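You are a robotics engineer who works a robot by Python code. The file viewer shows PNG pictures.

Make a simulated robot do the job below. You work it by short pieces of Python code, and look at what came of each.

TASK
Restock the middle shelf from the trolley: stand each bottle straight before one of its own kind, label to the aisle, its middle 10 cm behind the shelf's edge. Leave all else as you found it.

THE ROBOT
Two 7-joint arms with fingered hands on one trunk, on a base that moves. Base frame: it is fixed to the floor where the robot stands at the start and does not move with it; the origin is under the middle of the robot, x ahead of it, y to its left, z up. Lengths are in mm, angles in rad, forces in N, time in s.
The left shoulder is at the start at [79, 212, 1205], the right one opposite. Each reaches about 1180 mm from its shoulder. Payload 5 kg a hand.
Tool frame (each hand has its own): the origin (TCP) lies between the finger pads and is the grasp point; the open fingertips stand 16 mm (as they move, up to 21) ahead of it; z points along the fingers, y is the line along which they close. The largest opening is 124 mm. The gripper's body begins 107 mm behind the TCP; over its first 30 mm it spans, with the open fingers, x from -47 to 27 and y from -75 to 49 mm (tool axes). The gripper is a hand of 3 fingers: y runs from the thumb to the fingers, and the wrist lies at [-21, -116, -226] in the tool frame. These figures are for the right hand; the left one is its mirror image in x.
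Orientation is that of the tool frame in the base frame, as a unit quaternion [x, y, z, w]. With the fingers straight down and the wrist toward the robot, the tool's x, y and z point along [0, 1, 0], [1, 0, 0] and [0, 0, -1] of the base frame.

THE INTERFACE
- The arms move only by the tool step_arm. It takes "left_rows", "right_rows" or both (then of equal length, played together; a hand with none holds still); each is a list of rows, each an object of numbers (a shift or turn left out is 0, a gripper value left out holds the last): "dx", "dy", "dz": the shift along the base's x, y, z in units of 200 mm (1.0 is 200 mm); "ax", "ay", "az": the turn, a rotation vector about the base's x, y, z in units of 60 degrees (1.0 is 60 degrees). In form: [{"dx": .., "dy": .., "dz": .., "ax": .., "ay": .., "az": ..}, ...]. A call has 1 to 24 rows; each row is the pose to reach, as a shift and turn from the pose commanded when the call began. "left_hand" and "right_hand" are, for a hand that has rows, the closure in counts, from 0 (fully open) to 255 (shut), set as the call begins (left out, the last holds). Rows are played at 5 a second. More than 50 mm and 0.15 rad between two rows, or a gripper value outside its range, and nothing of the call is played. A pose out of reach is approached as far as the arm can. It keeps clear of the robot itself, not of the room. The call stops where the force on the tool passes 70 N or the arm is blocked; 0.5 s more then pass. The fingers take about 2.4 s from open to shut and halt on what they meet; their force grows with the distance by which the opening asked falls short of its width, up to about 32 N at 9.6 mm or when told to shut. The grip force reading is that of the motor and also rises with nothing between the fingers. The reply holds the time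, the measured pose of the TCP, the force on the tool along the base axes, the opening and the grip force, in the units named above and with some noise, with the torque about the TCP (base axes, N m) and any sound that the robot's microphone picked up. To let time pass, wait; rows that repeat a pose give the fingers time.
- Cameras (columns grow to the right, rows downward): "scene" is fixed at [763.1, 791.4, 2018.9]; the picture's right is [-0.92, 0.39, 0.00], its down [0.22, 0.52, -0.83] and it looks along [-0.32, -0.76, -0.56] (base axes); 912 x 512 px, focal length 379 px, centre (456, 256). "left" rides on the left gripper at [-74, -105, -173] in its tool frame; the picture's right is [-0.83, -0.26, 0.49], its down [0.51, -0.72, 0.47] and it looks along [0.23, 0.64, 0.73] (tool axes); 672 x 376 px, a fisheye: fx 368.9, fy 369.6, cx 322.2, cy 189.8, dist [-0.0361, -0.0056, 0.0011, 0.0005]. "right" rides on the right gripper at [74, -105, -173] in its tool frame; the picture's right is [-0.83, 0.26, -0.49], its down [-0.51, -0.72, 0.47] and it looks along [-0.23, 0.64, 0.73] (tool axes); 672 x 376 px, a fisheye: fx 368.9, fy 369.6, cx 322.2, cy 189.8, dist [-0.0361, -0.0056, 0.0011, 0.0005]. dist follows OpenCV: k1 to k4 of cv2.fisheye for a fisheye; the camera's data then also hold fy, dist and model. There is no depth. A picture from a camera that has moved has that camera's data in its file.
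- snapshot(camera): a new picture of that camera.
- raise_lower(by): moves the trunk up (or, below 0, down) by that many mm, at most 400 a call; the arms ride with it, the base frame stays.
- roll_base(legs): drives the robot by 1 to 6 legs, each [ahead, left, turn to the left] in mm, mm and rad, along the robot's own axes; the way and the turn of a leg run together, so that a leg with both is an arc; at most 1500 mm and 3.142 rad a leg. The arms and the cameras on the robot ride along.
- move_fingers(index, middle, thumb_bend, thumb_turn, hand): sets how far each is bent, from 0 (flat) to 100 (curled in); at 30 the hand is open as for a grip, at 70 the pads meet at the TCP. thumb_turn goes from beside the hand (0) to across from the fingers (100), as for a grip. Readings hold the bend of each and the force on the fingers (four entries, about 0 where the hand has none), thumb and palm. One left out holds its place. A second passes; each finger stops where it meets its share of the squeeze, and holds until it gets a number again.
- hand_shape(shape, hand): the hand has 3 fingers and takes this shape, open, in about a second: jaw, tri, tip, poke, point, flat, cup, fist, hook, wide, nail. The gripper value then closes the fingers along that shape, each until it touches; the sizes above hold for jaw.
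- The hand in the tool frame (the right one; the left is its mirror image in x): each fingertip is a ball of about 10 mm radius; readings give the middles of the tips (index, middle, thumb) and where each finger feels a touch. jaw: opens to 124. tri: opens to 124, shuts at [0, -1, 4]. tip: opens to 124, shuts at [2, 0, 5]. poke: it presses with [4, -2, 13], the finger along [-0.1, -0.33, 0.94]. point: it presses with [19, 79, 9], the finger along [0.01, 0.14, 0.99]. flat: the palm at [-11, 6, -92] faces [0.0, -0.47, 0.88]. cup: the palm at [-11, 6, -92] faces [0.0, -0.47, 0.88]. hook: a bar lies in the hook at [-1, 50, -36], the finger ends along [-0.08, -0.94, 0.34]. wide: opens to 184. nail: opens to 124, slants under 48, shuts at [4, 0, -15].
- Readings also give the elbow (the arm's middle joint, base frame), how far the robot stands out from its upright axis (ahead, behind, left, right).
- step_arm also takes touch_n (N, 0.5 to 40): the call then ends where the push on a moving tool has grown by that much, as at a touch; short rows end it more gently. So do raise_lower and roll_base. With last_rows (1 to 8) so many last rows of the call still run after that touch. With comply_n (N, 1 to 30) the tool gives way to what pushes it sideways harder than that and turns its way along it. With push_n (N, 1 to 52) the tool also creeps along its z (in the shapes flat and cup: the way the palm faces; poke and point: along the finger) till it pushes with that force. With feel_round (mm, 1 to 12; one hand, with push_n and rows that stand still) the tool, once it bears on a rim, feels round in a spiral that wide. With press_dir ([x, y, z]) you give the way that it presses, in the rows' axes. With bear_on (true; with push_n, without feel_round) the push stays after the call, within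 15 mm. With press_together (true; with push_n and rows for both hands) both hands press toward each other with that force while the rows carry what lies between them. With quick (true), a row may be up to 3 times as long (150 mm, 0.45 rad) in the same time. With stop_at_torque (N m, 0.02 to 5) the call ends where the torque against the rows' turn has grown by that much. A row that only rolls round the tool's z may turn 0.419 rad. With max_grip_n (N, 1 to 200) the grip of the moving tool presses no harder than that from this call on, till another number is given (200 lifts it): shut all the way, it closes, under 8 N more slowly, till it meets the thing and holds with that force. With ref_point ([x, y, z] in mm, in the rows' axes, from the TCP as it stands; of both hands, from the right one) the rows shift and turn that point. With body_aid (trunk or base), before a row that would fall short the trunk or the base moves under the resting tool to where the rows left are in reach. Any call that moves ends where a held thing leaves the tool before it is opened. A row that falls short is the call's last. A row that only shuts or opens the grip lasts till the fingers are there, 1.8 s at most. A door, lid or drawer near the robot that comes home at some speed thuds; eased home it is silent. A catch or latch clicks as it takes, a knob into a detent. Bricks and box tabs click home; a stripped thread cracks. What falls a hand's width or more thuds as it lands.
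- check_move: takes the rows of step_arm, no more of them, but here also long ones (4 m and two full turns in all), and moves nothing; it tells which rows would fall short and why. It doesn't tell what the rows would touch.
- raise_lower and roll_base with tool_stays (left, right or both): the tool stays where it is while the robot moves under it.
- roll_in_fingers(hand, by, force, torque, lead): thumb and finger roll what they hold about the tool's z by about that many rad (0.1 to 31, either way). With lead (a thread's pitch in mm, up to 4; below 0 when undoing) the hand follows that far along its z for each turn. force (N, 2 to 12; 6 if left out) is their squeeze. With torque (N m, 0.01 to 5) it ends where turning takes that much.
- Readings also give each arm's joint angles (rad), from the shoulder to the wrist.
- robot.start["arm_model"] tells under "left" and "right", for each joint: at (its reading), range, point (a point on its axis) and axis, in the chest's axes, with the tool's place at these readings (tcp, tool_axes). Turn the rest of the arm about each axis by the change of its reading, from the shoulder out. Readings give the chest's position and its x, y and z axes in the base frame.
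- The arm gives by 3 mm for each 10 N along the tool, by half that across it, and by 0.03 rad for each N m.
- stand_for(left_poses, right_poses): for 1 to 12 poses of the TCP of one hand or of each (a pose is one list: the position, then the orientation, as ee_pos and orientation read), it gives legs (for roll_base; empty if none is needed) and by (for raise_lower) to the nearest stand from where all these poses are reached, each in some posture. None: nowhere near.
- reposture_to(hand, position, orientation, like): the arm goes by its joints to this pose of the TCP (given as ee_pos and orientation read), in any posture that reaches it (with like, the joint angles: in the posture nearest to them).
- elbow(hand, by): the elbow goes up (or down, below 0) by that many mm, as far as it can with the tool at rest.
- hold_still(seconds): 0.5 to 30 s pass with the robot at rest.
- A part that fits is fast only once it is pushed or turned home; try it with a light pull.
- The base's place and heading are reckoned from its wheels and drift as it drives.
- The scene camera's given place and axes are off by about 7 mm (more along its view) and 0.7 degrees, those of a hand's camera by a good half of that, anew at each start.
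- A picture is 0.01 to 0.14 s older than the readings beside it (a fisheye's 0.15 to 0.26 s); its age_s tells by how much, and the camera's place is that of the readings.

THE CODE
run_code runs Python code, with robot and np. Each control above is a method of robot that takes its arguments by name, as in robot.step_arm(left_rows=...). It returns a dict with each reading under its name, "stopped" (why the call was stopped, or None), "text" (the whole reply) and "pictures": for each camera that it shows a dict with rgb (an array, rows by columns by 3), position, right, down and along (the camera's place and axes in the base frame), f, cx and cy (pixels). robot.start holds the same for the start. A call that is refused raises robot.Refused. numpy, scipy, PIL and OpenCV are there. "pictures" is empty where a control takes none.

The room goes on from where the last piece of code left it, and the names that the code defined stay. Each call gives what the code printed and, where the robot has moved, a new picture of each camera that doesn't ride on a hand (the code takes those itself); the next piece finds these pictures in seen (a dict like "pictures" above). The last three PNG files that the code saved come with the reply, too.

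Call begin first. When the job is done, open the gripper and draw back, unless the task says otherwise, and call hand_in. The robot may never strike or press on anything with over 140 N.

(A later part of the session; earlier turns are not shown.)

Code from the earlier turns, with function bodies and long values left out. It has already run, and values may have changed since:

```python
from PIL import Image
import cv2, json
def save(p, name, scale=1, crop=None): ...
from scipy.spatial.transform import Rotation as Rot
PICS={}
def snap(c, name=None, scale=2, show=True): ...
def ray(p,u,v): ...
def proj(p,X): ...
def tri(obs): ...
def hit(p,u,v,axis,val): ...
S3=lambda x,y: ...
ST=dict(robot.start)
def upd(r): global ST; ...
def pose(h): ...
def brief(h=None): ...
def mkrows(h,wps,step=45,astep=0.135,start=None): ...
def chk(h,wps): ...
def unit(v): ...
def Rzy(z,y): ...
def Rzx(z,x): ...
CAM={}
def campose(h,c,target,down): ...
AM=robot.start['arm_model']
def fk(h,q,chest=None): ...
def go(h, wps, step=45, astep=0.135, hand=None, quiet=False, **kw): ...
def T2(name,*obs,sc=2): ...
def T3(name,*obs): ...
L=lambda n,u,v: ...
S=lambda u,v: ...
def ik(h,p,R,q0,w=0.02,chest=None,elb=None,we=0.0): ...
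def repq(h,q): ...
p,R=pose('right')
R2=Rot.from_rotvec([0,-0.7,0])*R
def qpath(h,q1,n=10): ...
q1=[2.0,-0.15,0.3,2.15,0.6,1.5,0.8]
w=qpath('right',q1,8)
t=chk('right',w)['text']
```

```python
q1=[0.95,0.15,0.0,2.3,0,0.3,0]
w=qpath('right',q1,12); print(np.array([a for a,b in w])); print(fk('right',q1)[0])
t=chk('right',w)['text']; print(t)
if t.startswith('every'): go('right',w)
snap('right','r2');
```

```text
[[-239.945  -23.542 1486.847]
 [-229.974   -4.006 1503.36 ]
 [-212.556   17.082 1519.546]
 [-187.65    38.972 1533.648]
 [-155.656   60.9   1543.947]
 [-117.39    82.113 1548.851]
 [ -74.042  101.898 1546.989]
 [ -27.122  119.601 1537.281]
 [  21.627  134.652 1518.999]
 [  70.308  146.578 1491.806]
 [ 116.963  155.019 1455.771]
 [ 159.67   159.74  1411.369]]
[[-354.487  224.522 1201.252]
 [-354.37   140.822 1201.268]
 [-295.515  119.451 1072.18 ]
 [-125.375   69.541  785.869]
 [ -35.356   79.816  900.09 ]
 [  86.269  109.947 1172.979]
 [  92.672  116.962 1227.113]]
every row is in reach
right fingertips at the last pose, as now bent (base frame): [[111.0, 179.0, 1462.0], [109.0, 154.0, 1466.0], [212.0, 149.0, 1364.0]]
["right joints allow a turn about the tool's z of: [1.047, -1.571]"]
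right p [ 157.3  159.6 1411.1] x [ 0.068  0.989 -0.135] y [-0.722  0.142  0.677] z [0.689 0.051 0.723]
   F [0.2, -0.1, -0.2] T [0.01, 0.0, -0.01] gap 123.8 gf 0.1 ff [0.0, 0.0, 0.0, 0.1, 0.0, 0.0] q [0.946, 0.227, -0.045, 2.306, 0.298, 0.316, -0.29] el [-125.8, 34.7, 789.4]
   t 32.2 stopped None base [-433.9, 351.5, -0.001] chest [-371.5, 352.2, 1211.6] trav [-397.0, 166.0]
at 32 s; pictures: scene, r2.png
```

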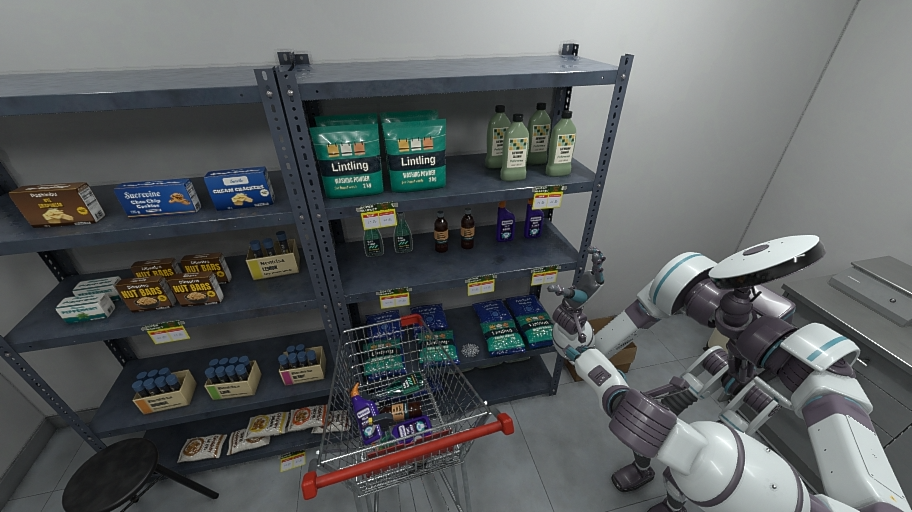

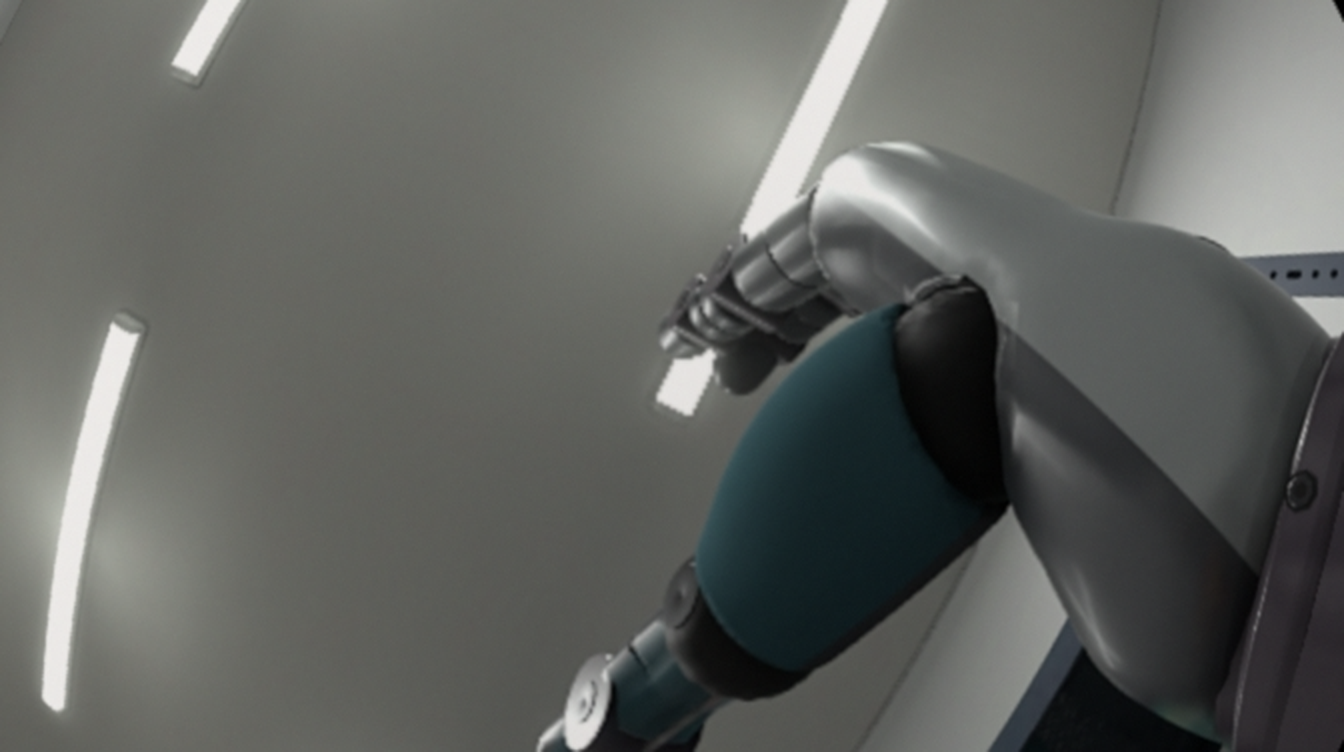

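```python
for h,sg in(('left',-1),('right',1)):
    Rc=Rot.from_matrix(np.array([[-0.83,0.262*sg,-0.492*sg],[-0.507*sg,-0.723,0.47],[-0.232*sg,0.64,0.733]]).T)
    CAM[h]=(np.array([74*sg,-105,-173.]),Rc)
META={n:dict(st=0) for n in ['l0','l1','l2','l3','l4','l5','l6','r0']}
for n in('l7','r1'): META[n]=dict(st=1)
STN=2
def shot(h,name,show=True,scale=2):
    r=upd(robot.hold_still(seconds=0.5)); p=snap(h,name,scale,show); META[name]=dict(st=STN,pose=pose(h),base=ST['robot x, y, heading']); return p
views=[([-50,150,1300],[-100,-600,1100],[0,0,-1]),([-150,50,1250],[-150,-600,1100],[0.5,0,-1]),([0,120,1420],[50,-600,1000],[-0.5,0,-1]),([50,100,1200],[-100,-600,1050],[0,0,-1])]
for c,t,d in views:
    pc,Rc=campose('right',np.array(c,float),t,d)
    q,e=ik('right',pc,Rc,np.array(ST['right_joint angles']))
    print(pc,q,e,fk('right',q)[0][3],chk('right',[(pc,Rc)])['text'][:200])
```

```text
[ -66.681  -42.287 1204.2  ] [ 1.238 -0.381 -0.023  2.493  1.151  1.555 -2.66 ] 0.43869804291989495 [-35.775 319.747 890.476] right hand would fall short: row 1, 2 (row 1: joint 4 at its end (1 is at the shoulder); short by 103.0 mm and 0.559 rad; the last pose is in reach with the trunk moved by -250.0 mm; with body_aid the
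[-133.815 -146.719 1163.572] [ 0.901 -0.381  0.349  2.493  1.209  1.198 -1.61 ] 0.7232481720257729 [-156.761  307.418  797.374] right hand would fall short: row 1, 2 (row 1: joint 4 at its end (1 is at the shoulder); short by 127.0 mm and 0.454 rad; no clear posture reaches the last pose from here; it does with the base 0.0 mm
[ -13.044  -45.918 1283.138] [ 1.461 -0.381  0.056  2.493  1.402  1.648 -2.982] 0.5047476252220771 [ 26.016 317.215 967.997] right hand would fall short: row 1, 2, 3 (row 1: joint 4 at its end (1 is at the shoulder); short by 51.0 mm and 0.384 rad; another posture of the arm reaches the last pose; with body_aid the robot lo
[   4.783  -92.62  1114.658] [ 0.873 -0.381  0.132  2.493  1.385  1.344 -2.216] 0.15919957699956652 [-167.644  314.417  795.17 ] right hand would fall short: row 1, 2 (row 1: joint 2, 4 at its end (1 is at the shoulder); short by 60.0 mm and 0.279 rad; the last pose is in reach with the trunk moved by 100.0 mm; with body_aid th
at 32 s; pictures: scene
```

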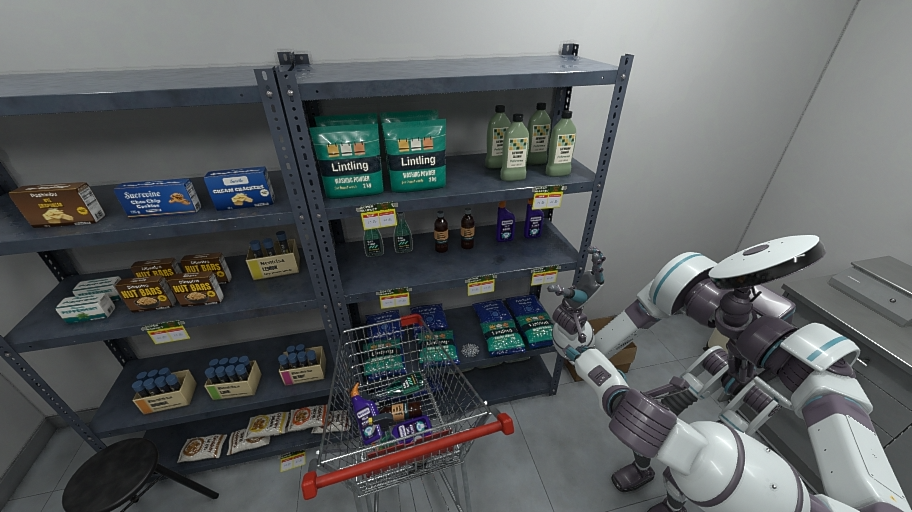

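```python
def base(): return np.array(ST['robot x, y, heading'],float)
def drive(x,y,th,turn_first=True,**kw):
    global STN
    b=base(); dth=th-b[2]; d=np.array([x,y])-b[:2]
    h0=th if turn_first else b[2]
    a=d@[np.cos(h0),np.sin(h0)]; l=d@[-np.sin(h0),np.cos(h0)]
    legs=[]
    if abs(dth)>0.003: legs.append([0,0,float(dth)])
    if np.hypot(a,l)>2: legs.append([float(a),float(l),0])
    if not turn_first: legs=legs[::-1]
    r=upd(robot.roll_base(legs=legs,**kw)); STN+=1
    print('base',ST['robot x, y, heading'],'stopped',r['stopped'],'out',ST['stands out']); return r
drive(-430,600,0); drive(-200,600,-1.3); brief()
```

```text
base [-430.2, 594.9, 0.006] stopped None out [838.0, 272.0, 585.0, 389.0]
base [-202.0, 588.2, -1.343] stopped None out [838.0, 272.0, 585.0, 389.0]
left p [  -7.6  -51.  1291. ] x [ 0.255 -0.795 -0.55 ] y [-0.869 -0.438  0.23 ] z [-0.423  0.419 -0.803]
   F [-0.1, -0.8, -0.8] T [-0.03, 0.03, -0.02] gap 123.7 gf 0.1 ff [0.1, 0.1, 0.0, 0.0, 0.0, 0.0] q [2.243, 0.702, -1.3, 1.473, 2.543, -1.374, -0.3] el [387.7, 252.6, 1268.7]
right p [-252.6  -30.2 1410.8] x [ 0.978  0.161 -0.136] y [-0.028  0.736  0.677] z [ 0.209 -0.658  0.724]
   F [0.3, 0.2, 0.2] T [0.0, 0.01, -0.02] gap 123.8 gf 0.1 ff [0.0, 0.0, 0.1, 0.1, 0.0, 0.0] q [0.948, 0.229, -0.045, 2.304, 0.298, 0.314, -0.288] el [-439.6, 220.2, 792.3]
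   t 41.6 stopped None base [-202.0, 588.2, -1.343] chest [-185.3, 529.1, 1211.0] trav [-397.0, 167.0]
at 42 s; pictures: scene
```

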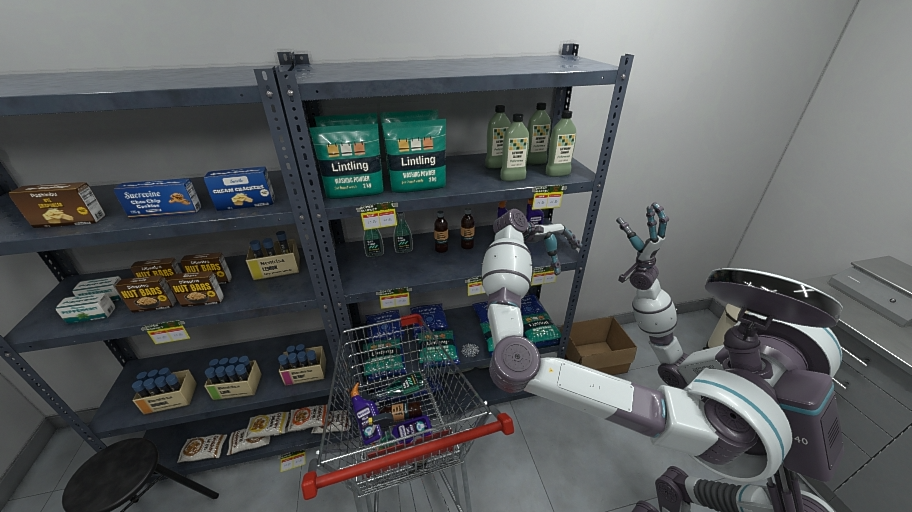

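```python
def sim(h,wps,q=None,start=None,chest=None,kc=0.0,verbose=False):
    # rough prediction of the posture along a way (least joint motion, joint limits avoided)
    q=np.array(ST[h+'_joint angles']) if q is None else np.array(q)
    lo,hi=np.array(AM[h]['range']).T; mid=(lo+hi)/2; half=(hi-lo)/2
    pts,ax,t,T=fk(h,q,chest); pa,Ra=t,Rot.from_matrix(T); out=[]
    for p,R in wps:
        p=pa if p is None else np.array(p,float); R=Ra if R is None else R
        rv=(R*Ra.inv()).as_rotvec(); n=int(max(1,np.ceil(np.linalg.norm(p-pa)/25),np.ceil(np.linalg.norm(rv)/0.07)))
        for i in range(1,n+1):
            pi=pa+(p-pa)*i/n; Ri=(Rot.from_rotvec(rv*i/n)*Ra).as_matrix()
            for it in range(4):
                pts,ax,t,T=fk(h,q,chest)
                J=np.r_[np.cross(ax,t-pts).T/300,ax.T]; e=np.r_[(pi-t)/300,Rot.from_matrix(Ri@T.T).as_rotvec()]
                Jp=J.T@np.linalg.inv(J@J.T+1e-4*np.eye(6)); dq=Jp@e
                if it==0:
                    u=(q-mid)/half; dq+=(np.eye(7)-Jp@J)@(-0.15*u**5-kc*u)
                q=np.clip(q+dq,lo,hi)
            pts,ax,t,T=fk(h,q,chest)
            out.append((q.copy(),pts,np.linalg.norm(pi-t)+200*Rot.from_matrix(Ri@T.T).magnitude(),t,T))
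        pa,Ra=p,R
    return out
def plan(h,wps,check=True):
    o=sim(h,wps); E=np.array([a[1][3] for a in o])
    print('sim q',o[-1][0],'err',round(max(a[2] for a in o),1),'elbow',E[-1],'min z',E[:,2].min().round())
    if check:
        t=chk(h,wps)['text'].split('\n')[0]; print('  ',t[:260]); return t.startswith('every')
LV=[([150,120,1330],[250,-600,1100],[0,0,-1]),([250,50,1250],[350,-600,1100],[-0.6,0,-1]),([50,80,1450],[300,-600,1000],[0.4,0,-1]),([100,50,1300],[100,-600,1100],[-1,0,-0.3])]
w=[campose('left',np.array(c,float),t,d) for c,t,d in LV]
for i in range(len(w)): print(w[i][0]); plan('left',w[:i+1])
RV=[([-350,100,1300],[-300,-600,1100],[0,0,-1]),([-300,50,1200],[-200,-600,1100],[0.6,0,-1]),([-400,50,1420],[-100,-600,1000],[1,0,-0.3]),([-250,80,1300],[-100,-600,1050],[1,0,0.4])]
w2=[campose('right',np.array(c,float),t,d) for c,t,d in RV]
for i in range(len(w2)): print(w2[i][0]); plan('right',w2[:i+1])
```

```text
[ 179.724  -66.    1225.355]
sim q [ 1.99   1.309 -1.189  2.243  0.797 -0.77   1.537] err 0.0 elbow [ 502.022  510.871 1197.943] min z 1198.0
   every row is in reach
[ 261.521 -147.731 1165.149]
sim q [ 1.555  1.252 -0.995  2.039  0.214 -0.514  2.32 ] err 0.0 elbow [ 495.124  502.136 1126.08 ] min z 1126.0
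   every row is in reach
[ 125.951  -62.35  1307.179]
sim q [ 2.282  0.973 -1.133  2.084  1.163 -1.447  1.164] err 0.0 elbow [ 457.601  365.553 1271.248] min z 1126.0
   every row is in reach
[  59.766 -147.208 1223.056]
sim q [ 1.359  0.742 -0.683  2.25   0.164 -1.101  2.722] err 0.0 elbow [389.454 345.576 974.884] min z 975.0
   every row is in reach
[-340.217  -91.045 1200.824]
sim q [ 1.123  0.196  0.367  2.512  0.485 -1.803  0.55 ] err 103.3 elbow [-424.769  156.163  835.234] min z 758.0
   right hand would fall short: row 1, 2 (row 1: joint 4 at its end (1 is at the shoulder); short by 50.0 mm and 0.401 rad; another posture of the arm reaches the last pose; with body_aid the robot looks for a place from which the rows are in reach)
[-250.336 -147.644 1129.997]
sim q [ 0.811 -0.101  0.268  2.409  0.358 -1.15   0.775] err 103.3 elbow [-311.543  308.144  753.909] min z 754.0
   right hand would fall short: row 1, 2, 3 (row 1: joint 4 at its end (1 is at the shoulder); short by 50.0 mm and 0.401 rad; another posture of the arm reaches the last pose; with body_aid the robot looks for a place from which the rows are in reach)
[-286.203  -94.653 1307.948]
sim q [ 1.366  0.026  0.278  2.487  0.324 -2.007  1.908] err 103.3 elbow [-322.933   89.087  909.119] min z 754.0
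   right hand would fall short: row 1, 2, 3, 4 (row 1: joint 4 at its end (1 is at the shoulder); short by 50.0 mm and 0.401 rad; another posture of the arm reaches the last pose; with body_aid the robot looks for a place from which the rows are in reach)
[-166.462 -110.049 1242.269]
sim q [ 0.996 -0.236 -0.247  2.457 -0.502 -1.533  2.504] err 103.3 elbow [-215.66   255.277  804.965] min z 754.0
   right hand would fall short: row 1, 2, 3, 4, 5 (row 1: joint 4 at its end (1 is at the shoulder); short by 50.0 mm and 0.401 rad; another posture of the arm reaches the last pose; with body_aid the robot looks for a place from which the rows are in reach)
at 42 s; pictures: scene
```

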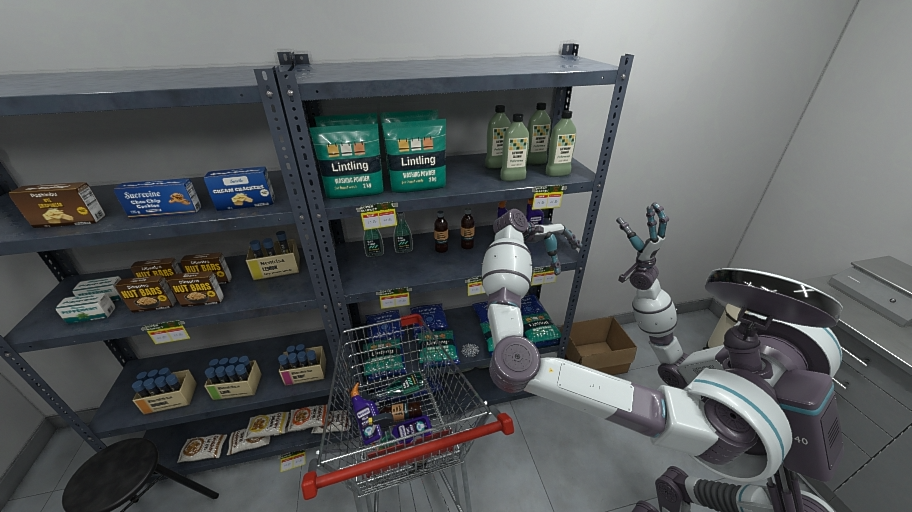

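```python
r=upd(robot.raise_lower(by=140)); brief(); print(ST['chest axes'],ST['stands out'])
LV=[([150,100,1350],[250,-600,1100],[0,0,-1]),([250,30,1280],[400,-600,1100],[-0.6,0,-1]),([50,30,1450],[300,-600,1000],[0.4,0,-1])]
for i,(c,t,d) in enumerate(LV):
    w=[campose('left',np.array(c,float),t,d)]
    if plan('left',w): go('left',w); shot('left','l%d'%(8+i))
```

```text
left p [  -7.4  -53.8 1427.2] x [ 0.255 -0.795 -0.55 ] y [-0.868 -0.44   0.232] z [-0.426  0.418 -0.802]
   F [-0.6, 0.3, 0.5] T [-0.05, -0.05, -0.03] gap 123.7 gf 0.0 ff [0.0, 0.0, 0.0, 0.1, 0.0, 0.0] q [1.595, 0.417, -0.627, 1.3, 2.044, -1.735, -0.124] el [282.2, 221.6, 1290.0]
right p [-252.   -32.8 1548.9] x [ 0.978  0.162 -0.131] y [-0.031  0.735  0.677] z [ 0.206 -0.658  0.724]
   F [-0.6, 0.0, 0.2] T [0.02, 0.0, 0.0] gap 123.8 gf 0.1 ff [0.0, 0.0, 0.0, 0.0, 0.1, 0.1] q [0.696, 0.19, -0.049, 2.169, 0.159, 0.401, -0.164] el [-430.3, 256.2, 948.8]
   t 43.9 stopped None base [-202.0, 588.2, -1.343] chest [-199.3, 579.7, 1357.6] trav [-537.0, 27.0]
[[0.2209, -0.9482, -0.2285], [0.9739, 0.2269, -0.0001], [0.052, -0.2225, 0.9735]] [837.0, 260.0, 480.0, 369.0]
sim q [ 0.864  0.958 -0.45   2.105  0.67  -0.856  1.157] err 0.0 elbow [ 428.372  504.262 1140.185] min z 1140.0
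   every row is in reach
["left joints allow a turn about the tool's z of: [0.524, -2.094]"]
left p [ 180.9  -78.7 1245.9] x [ 0.827  0.069 -0.558] y [ 0.38  -0.8    0.464] z [-0.415 -0.596 -0.688]
   F [0.2, 0.5, 0.3] T [0.02, 0.01, -0.01] gap 123.7 gf 0.0 ff [0.0, 0.1, 0.0, 0.1, 0.1, 0.0] q [0.833, 0.906, -0.377, 2.108, 0.695, -0.906, 1.091] el [415.8, 499.1, 1120.1]
   t 47.6 stopped None base [-202.0, 588.2, -1.343] chest [-197.9, 582.8, 1358.2] trav [-537.0, 27.0]
sim q [ 0.657  0.633 -0.172  1.831  0.485 -0.635  1.342] err 0.0 elbow [ 327.457  485.96  1014.192] min z 1014.0
   every row is in reach
["left joints allow a turn about the tool's z of: [5.934, -2.269]", 'the left forearm leant on something, up to 13 N']
left p [ 275.1 -160.6 1184.5] x [ 0.45   0.113 -0.886] y [ 0.745 -0.594  0.303] z [-0.492 -0.796 -0.352]
   F [0.5, -0.4, -0.8] T [-0.11, 0.11, -0.06] gap 123.7 gf 0.0 ff [0.0, 0.0, 0.0, 0.0, 0.1, 0.1] q [0.653, 0.642, -0.175, 1.834, 0.49, -0.634, 1.344] el [330.1, 489.9, 1016.3]
   t 49.5 stopped None base [-202.1, 588.3, -1.343] chest [-199.6, 581.7, 1357.8] trav [-537.0, 27.0]
sim q [ 1.335  0.724 -0.67   1.988  0.744 -1.53   0.931] err 0.0 elbow [ 382.427  341.377 1211.828] min z 1027.0
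   every row is in reach
["left joints allow a turn about the tool's z of: [3.84, -1.92]"]
left p [ 128.6 -107.3 1301.4] x [ 0.956  0.219 -0.197] y [ 0.27  -0.919  0.286] z [-0.119 -0.327 -0.938]
   F [-0.9, 0.1, 0.3] T [0.0, -0.06, -0.04] gap 123.7 gf 0.0 ff [0.0, 0.0, 0.0, 0.1, 0.0, 0.0] q [1.325, 0.714, -0.66, 1.988, 0.733, -1.536, 0.92] el [381.5, 337.6, 1206.3]
   t 52.1 stopped None base [-202.0, 588.3, -1.343] chest [-198.8, 582.4, 1358.3] trav [-537.0, 27.0]
at 53 s; pictures: scene, l8.png, l9.png, l10.png
```

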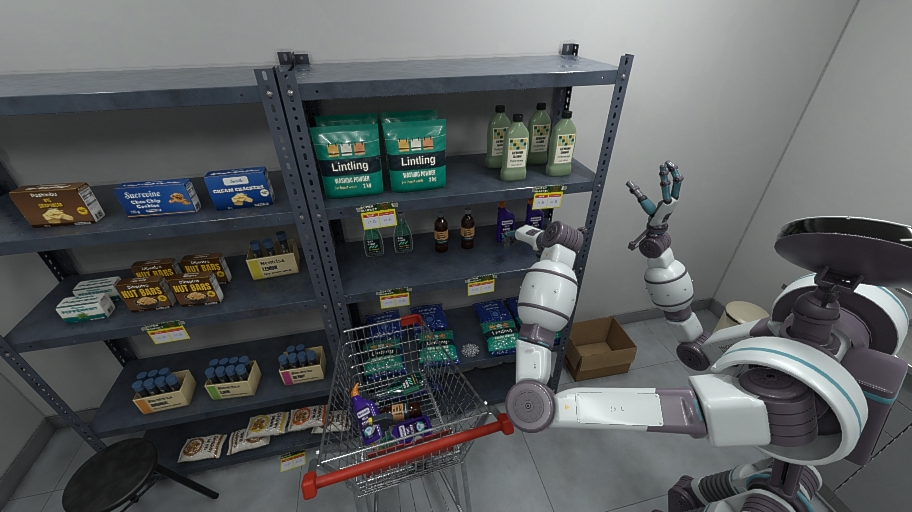

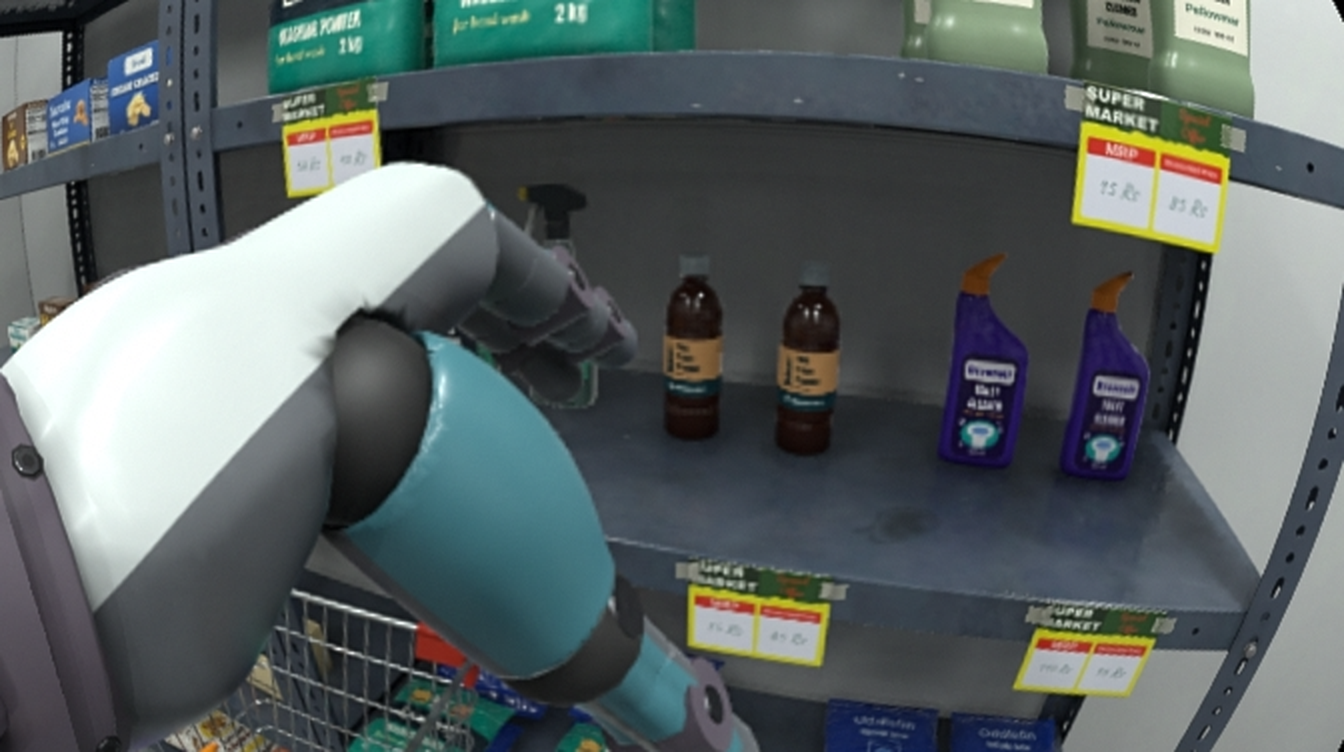

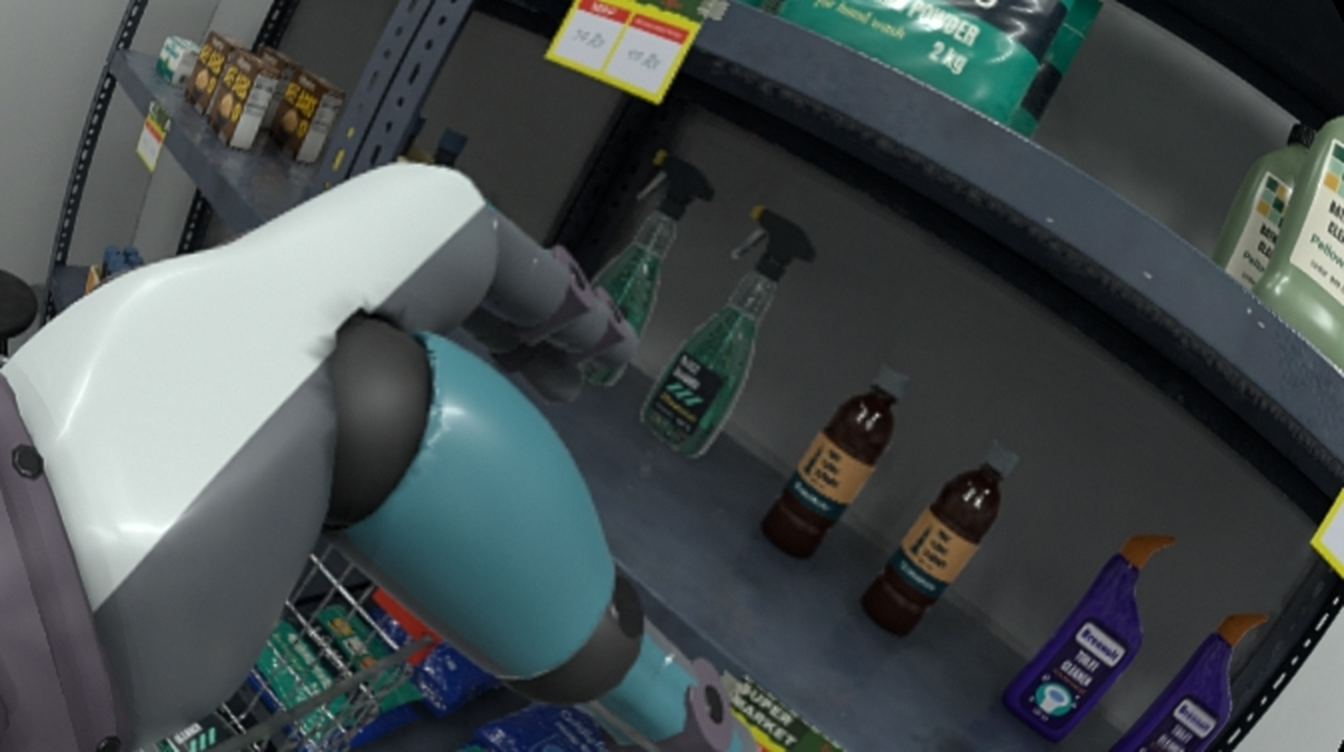

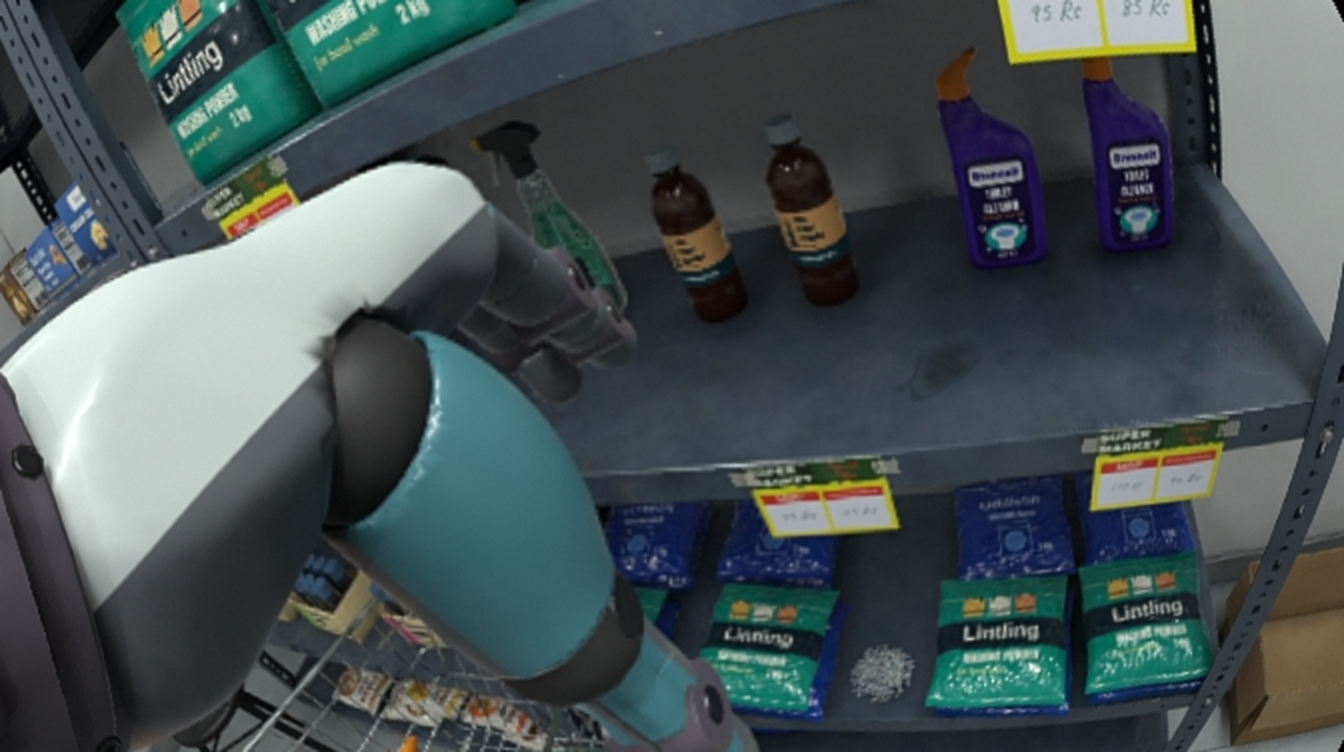

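```python
a=PICS['s2']['rgb']; b=seen['scene']['rgb']; PICS['s3']=seen['scene']
def shift(a,b,box):
    x0,y0,x1,y1=box; A=cv2.cvtColor(a[y0:y1,x0:x1],cv2.COLOR_RGB2GRAY).astype(np.float32); B=cv2.cvtColor(b[y0:y1,x0:x1],cv2.COLOR_RGB2GRAY).astype(np.float32)
    W=np.eye(2,3,dtype=np.float32); cv2.findTransformECC(A,B,W,cv2.MOTION_TRANSLATION); return W[:,2]
for n,box in dict(hL=(296,465,326,505),hR=(490,408,508,440),bump=(395,310,428,332),bott=(350,380,430,440),shelf=(360,200,420,260)).items(): print(n,shift(a,b,box))
im=np.concatenate([a[300:512,290:530],b[300:512,290:530]],1); Image.fromarray(im).resize((1440,636),Image.LANCZOS).save('cmp.png')
```

```text
hL [-0.14  -0.006]
hR [-0.265 -0.13 ]
bump [-0.086 -0.006]
bott [-0.055 -0.012]
shelf [-0.017  0.01 ]
at 53 s; pictures: cmp.png
```

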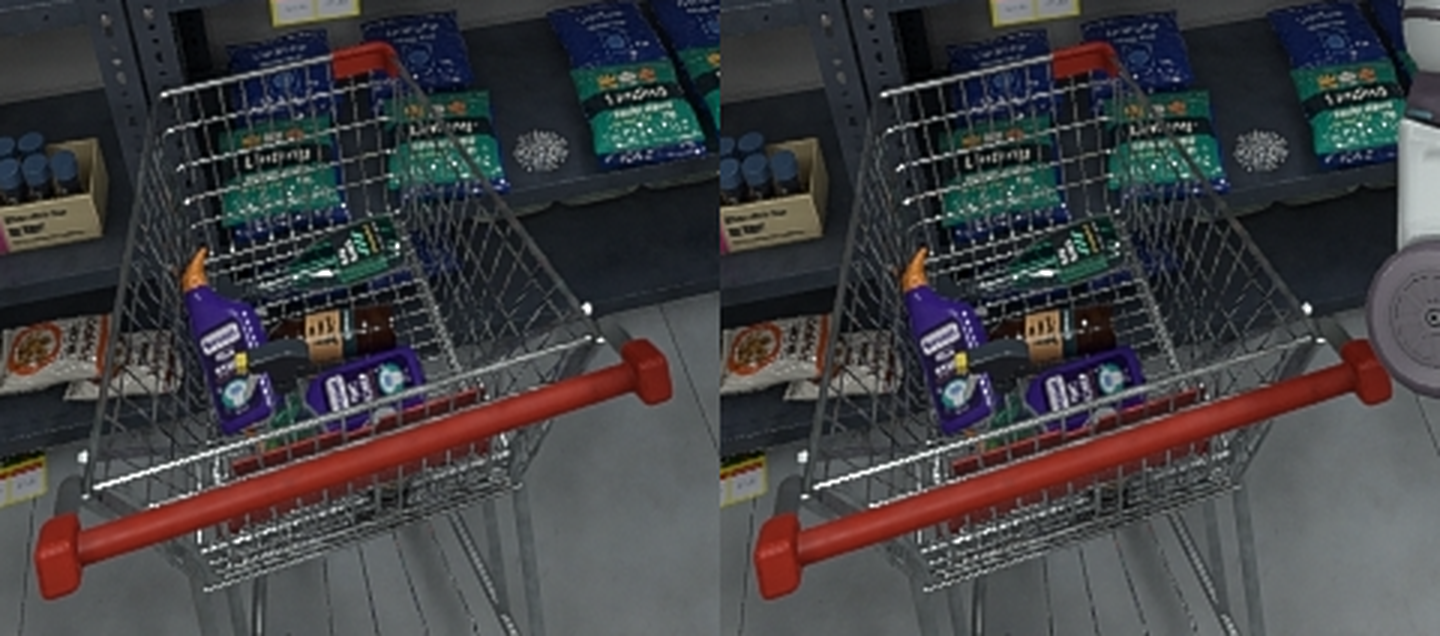

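```python
RV=[([-350,40,1380],[-200,-600,1100],[0.3,0,-1]),([-280,40,1280],[-200,-600,1100],[0.9,0,-1]),([-420,30,1480],[-100,-600,1000],[1,0,-0.3]),([-300,50,1350],[-50,-600,1100],[1,0,0.3])]
w2=[campose('right',np.array(c,float),t,d) for c,t,d in RV]
p,R=pose('right')
pre=[(p+[-80,-100,-60],R)]
for i in range(len(w2)): print(w2[i][0]); plan('right',pre+w2[:i+1])
```

```text
[-300.003 -130.857 1258.599]
sim q [ 0.672  0.125  0.305  2.273  0.517 -1.493  0.701] err 0.0 elbow [-416.155  270.744  941.384] min z 905.0
   every row is in reach
[-229.191 -149.446 1190.79 ]
sim q [ 0.431 -0.178  0.197  2.24   0.207 -0.95   0.978] err 0.0 elbow [-296.025  406.209  898.664] min z 899.0
   every row is in reach
[-303.492 -104.455 1358.436]
sim q [ 0.864 -0.039  0.343  2.388  0.323 -1.872  1.8  ] err 0.0 elbow [-324.078  212.997  989.347] min z 899.0
   every row is in reach
[-188.802 -125.014 1291.392]
sim q [ 0.52  -0.308  0.014  2.338 -0.138 -1.189  2.249] err 0.0 elbow [-222.746  386.139  927.646] min z 899.0
   every row is in reach
at 53 s; pictures: scene
```

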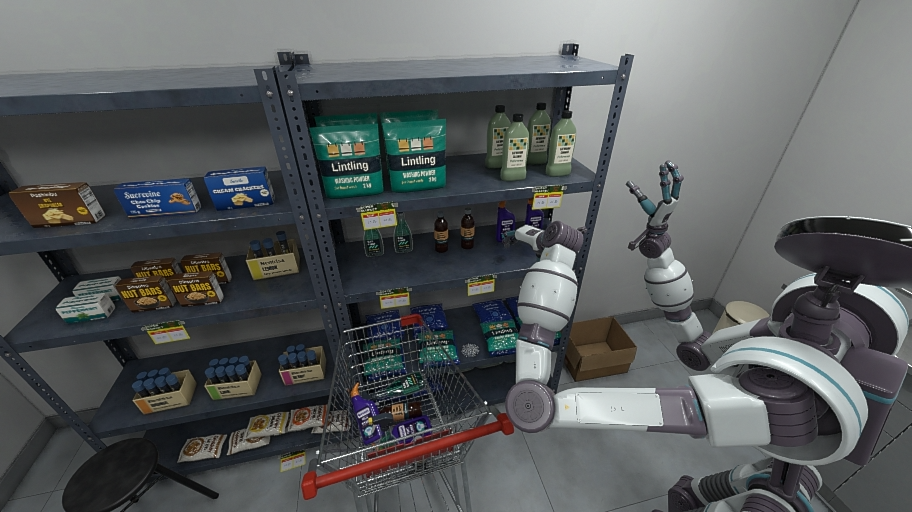

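```python
for i,w in enumerate(w2):
    go('right',(pre if i==0 else [])+[w]); shot('right','r%d'%(3+i))
```

```text
["right joints allow a turn about the tool's z of: [0.873, -4.014]"]
right p [-299.6 -131.3 1257.5] x [0.634 0.069 0.77 ] y [-0.273 -0.912  0.307] z [ 0.724 -0.405 -0.559]
   F [-0.4, -0.1, -0.3] T [0.01, -0.01, 0.01] gap 123.8 gf 0.0 ff [0.1, 0.0, 0.1, 0.1, 0.1, 0.0] q [0.632, 0.267, 0.229, 2.276, 0.559, -1.412, 0.84] el [-482.3, 277.3, 946.3]
   t 57.0 stopped None base [-202.0, 588.2, -1.343] chest [-199.2, 582.0, 1358.4] trav [-537.0, 27.0]
["right joints allow a turn about the tool's z of: [1.396, -5.585]"]
right p [-228.1 -149.5 1188.8] x [0.252 0.01  0.968] y [-0.59  -0.791  0.162] z [ 0.767 -0.612 -0.194]
   F [-0.1, 0.2, -0.9] T [0.0, -0.02, 0.02] gap 123.8 gf 0.0 ff [0.0, 0.0, 0.1, 0.0, 0.0, 0.0] q [0.398, 0.037, 0.072, 2.236, 0.138, -0.899, 1.253] el [-393.3, 395.8, 888.6]
   t 58.8 stopped None base [-202.0, 588.2, -1.343] chest [-199.4, 582.1, 1359.2] trav [-537.0, 27.0]
["right joints allow a turn about the tool's z of: [0.873, -6.283]"]
right p [-303.2 -104.5 1360. ] x [-0.335 -0.483  0.809] y [-0.466 -0.661 -0.588] z [ 0.819 -0.574 -0.004]
   F [0.2, -0.4, -0.5] T [-0.04, -0.05, 0.0] gap 123.8 gf 0.0 ff [0.0, 0.1, 0.0, 0.1, 0.0, 0.0] q [0.796, 0.229, 0.215, 2.386, 0.487, -1.768, 2.089] el [-450.6, 219.1, 982.1]
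   t 61.0 stopped None base [-201.9, 588.2, -1.343] chest [-198.1, 581.7, 1356.8] trav [-537.0, 27.0]
["right joints allow a turn about the tool's z of: [1.222, -5.585]"]
right p [-184.3 -123.  1292.6] x [-0.75  -0.259  0.609] y [-0.37  -0.598 -0.711] z [ 0.548 -0.758  0.353]
   F [-0.5, 0.2, 0.5] T [0.03, 0.04, -0.02] gap 123.8 gf 0.1 ff [0.1, 0.0, 0.2, 0.0, 0.0, 0.1] q [0.553, 0.065, -0.187, 2.342, -0.157, -1.251, 2.676] el [-382.4, 327.7, 913.7]
   t 62.7 stopped None base [-201.8, 588.3, -1.343] chest [-195.6, 581.7, 1358.0] trav [-537.0, 27.0]
at 63 s; pictures: scene, r4.png, r5.png, r6.png
```

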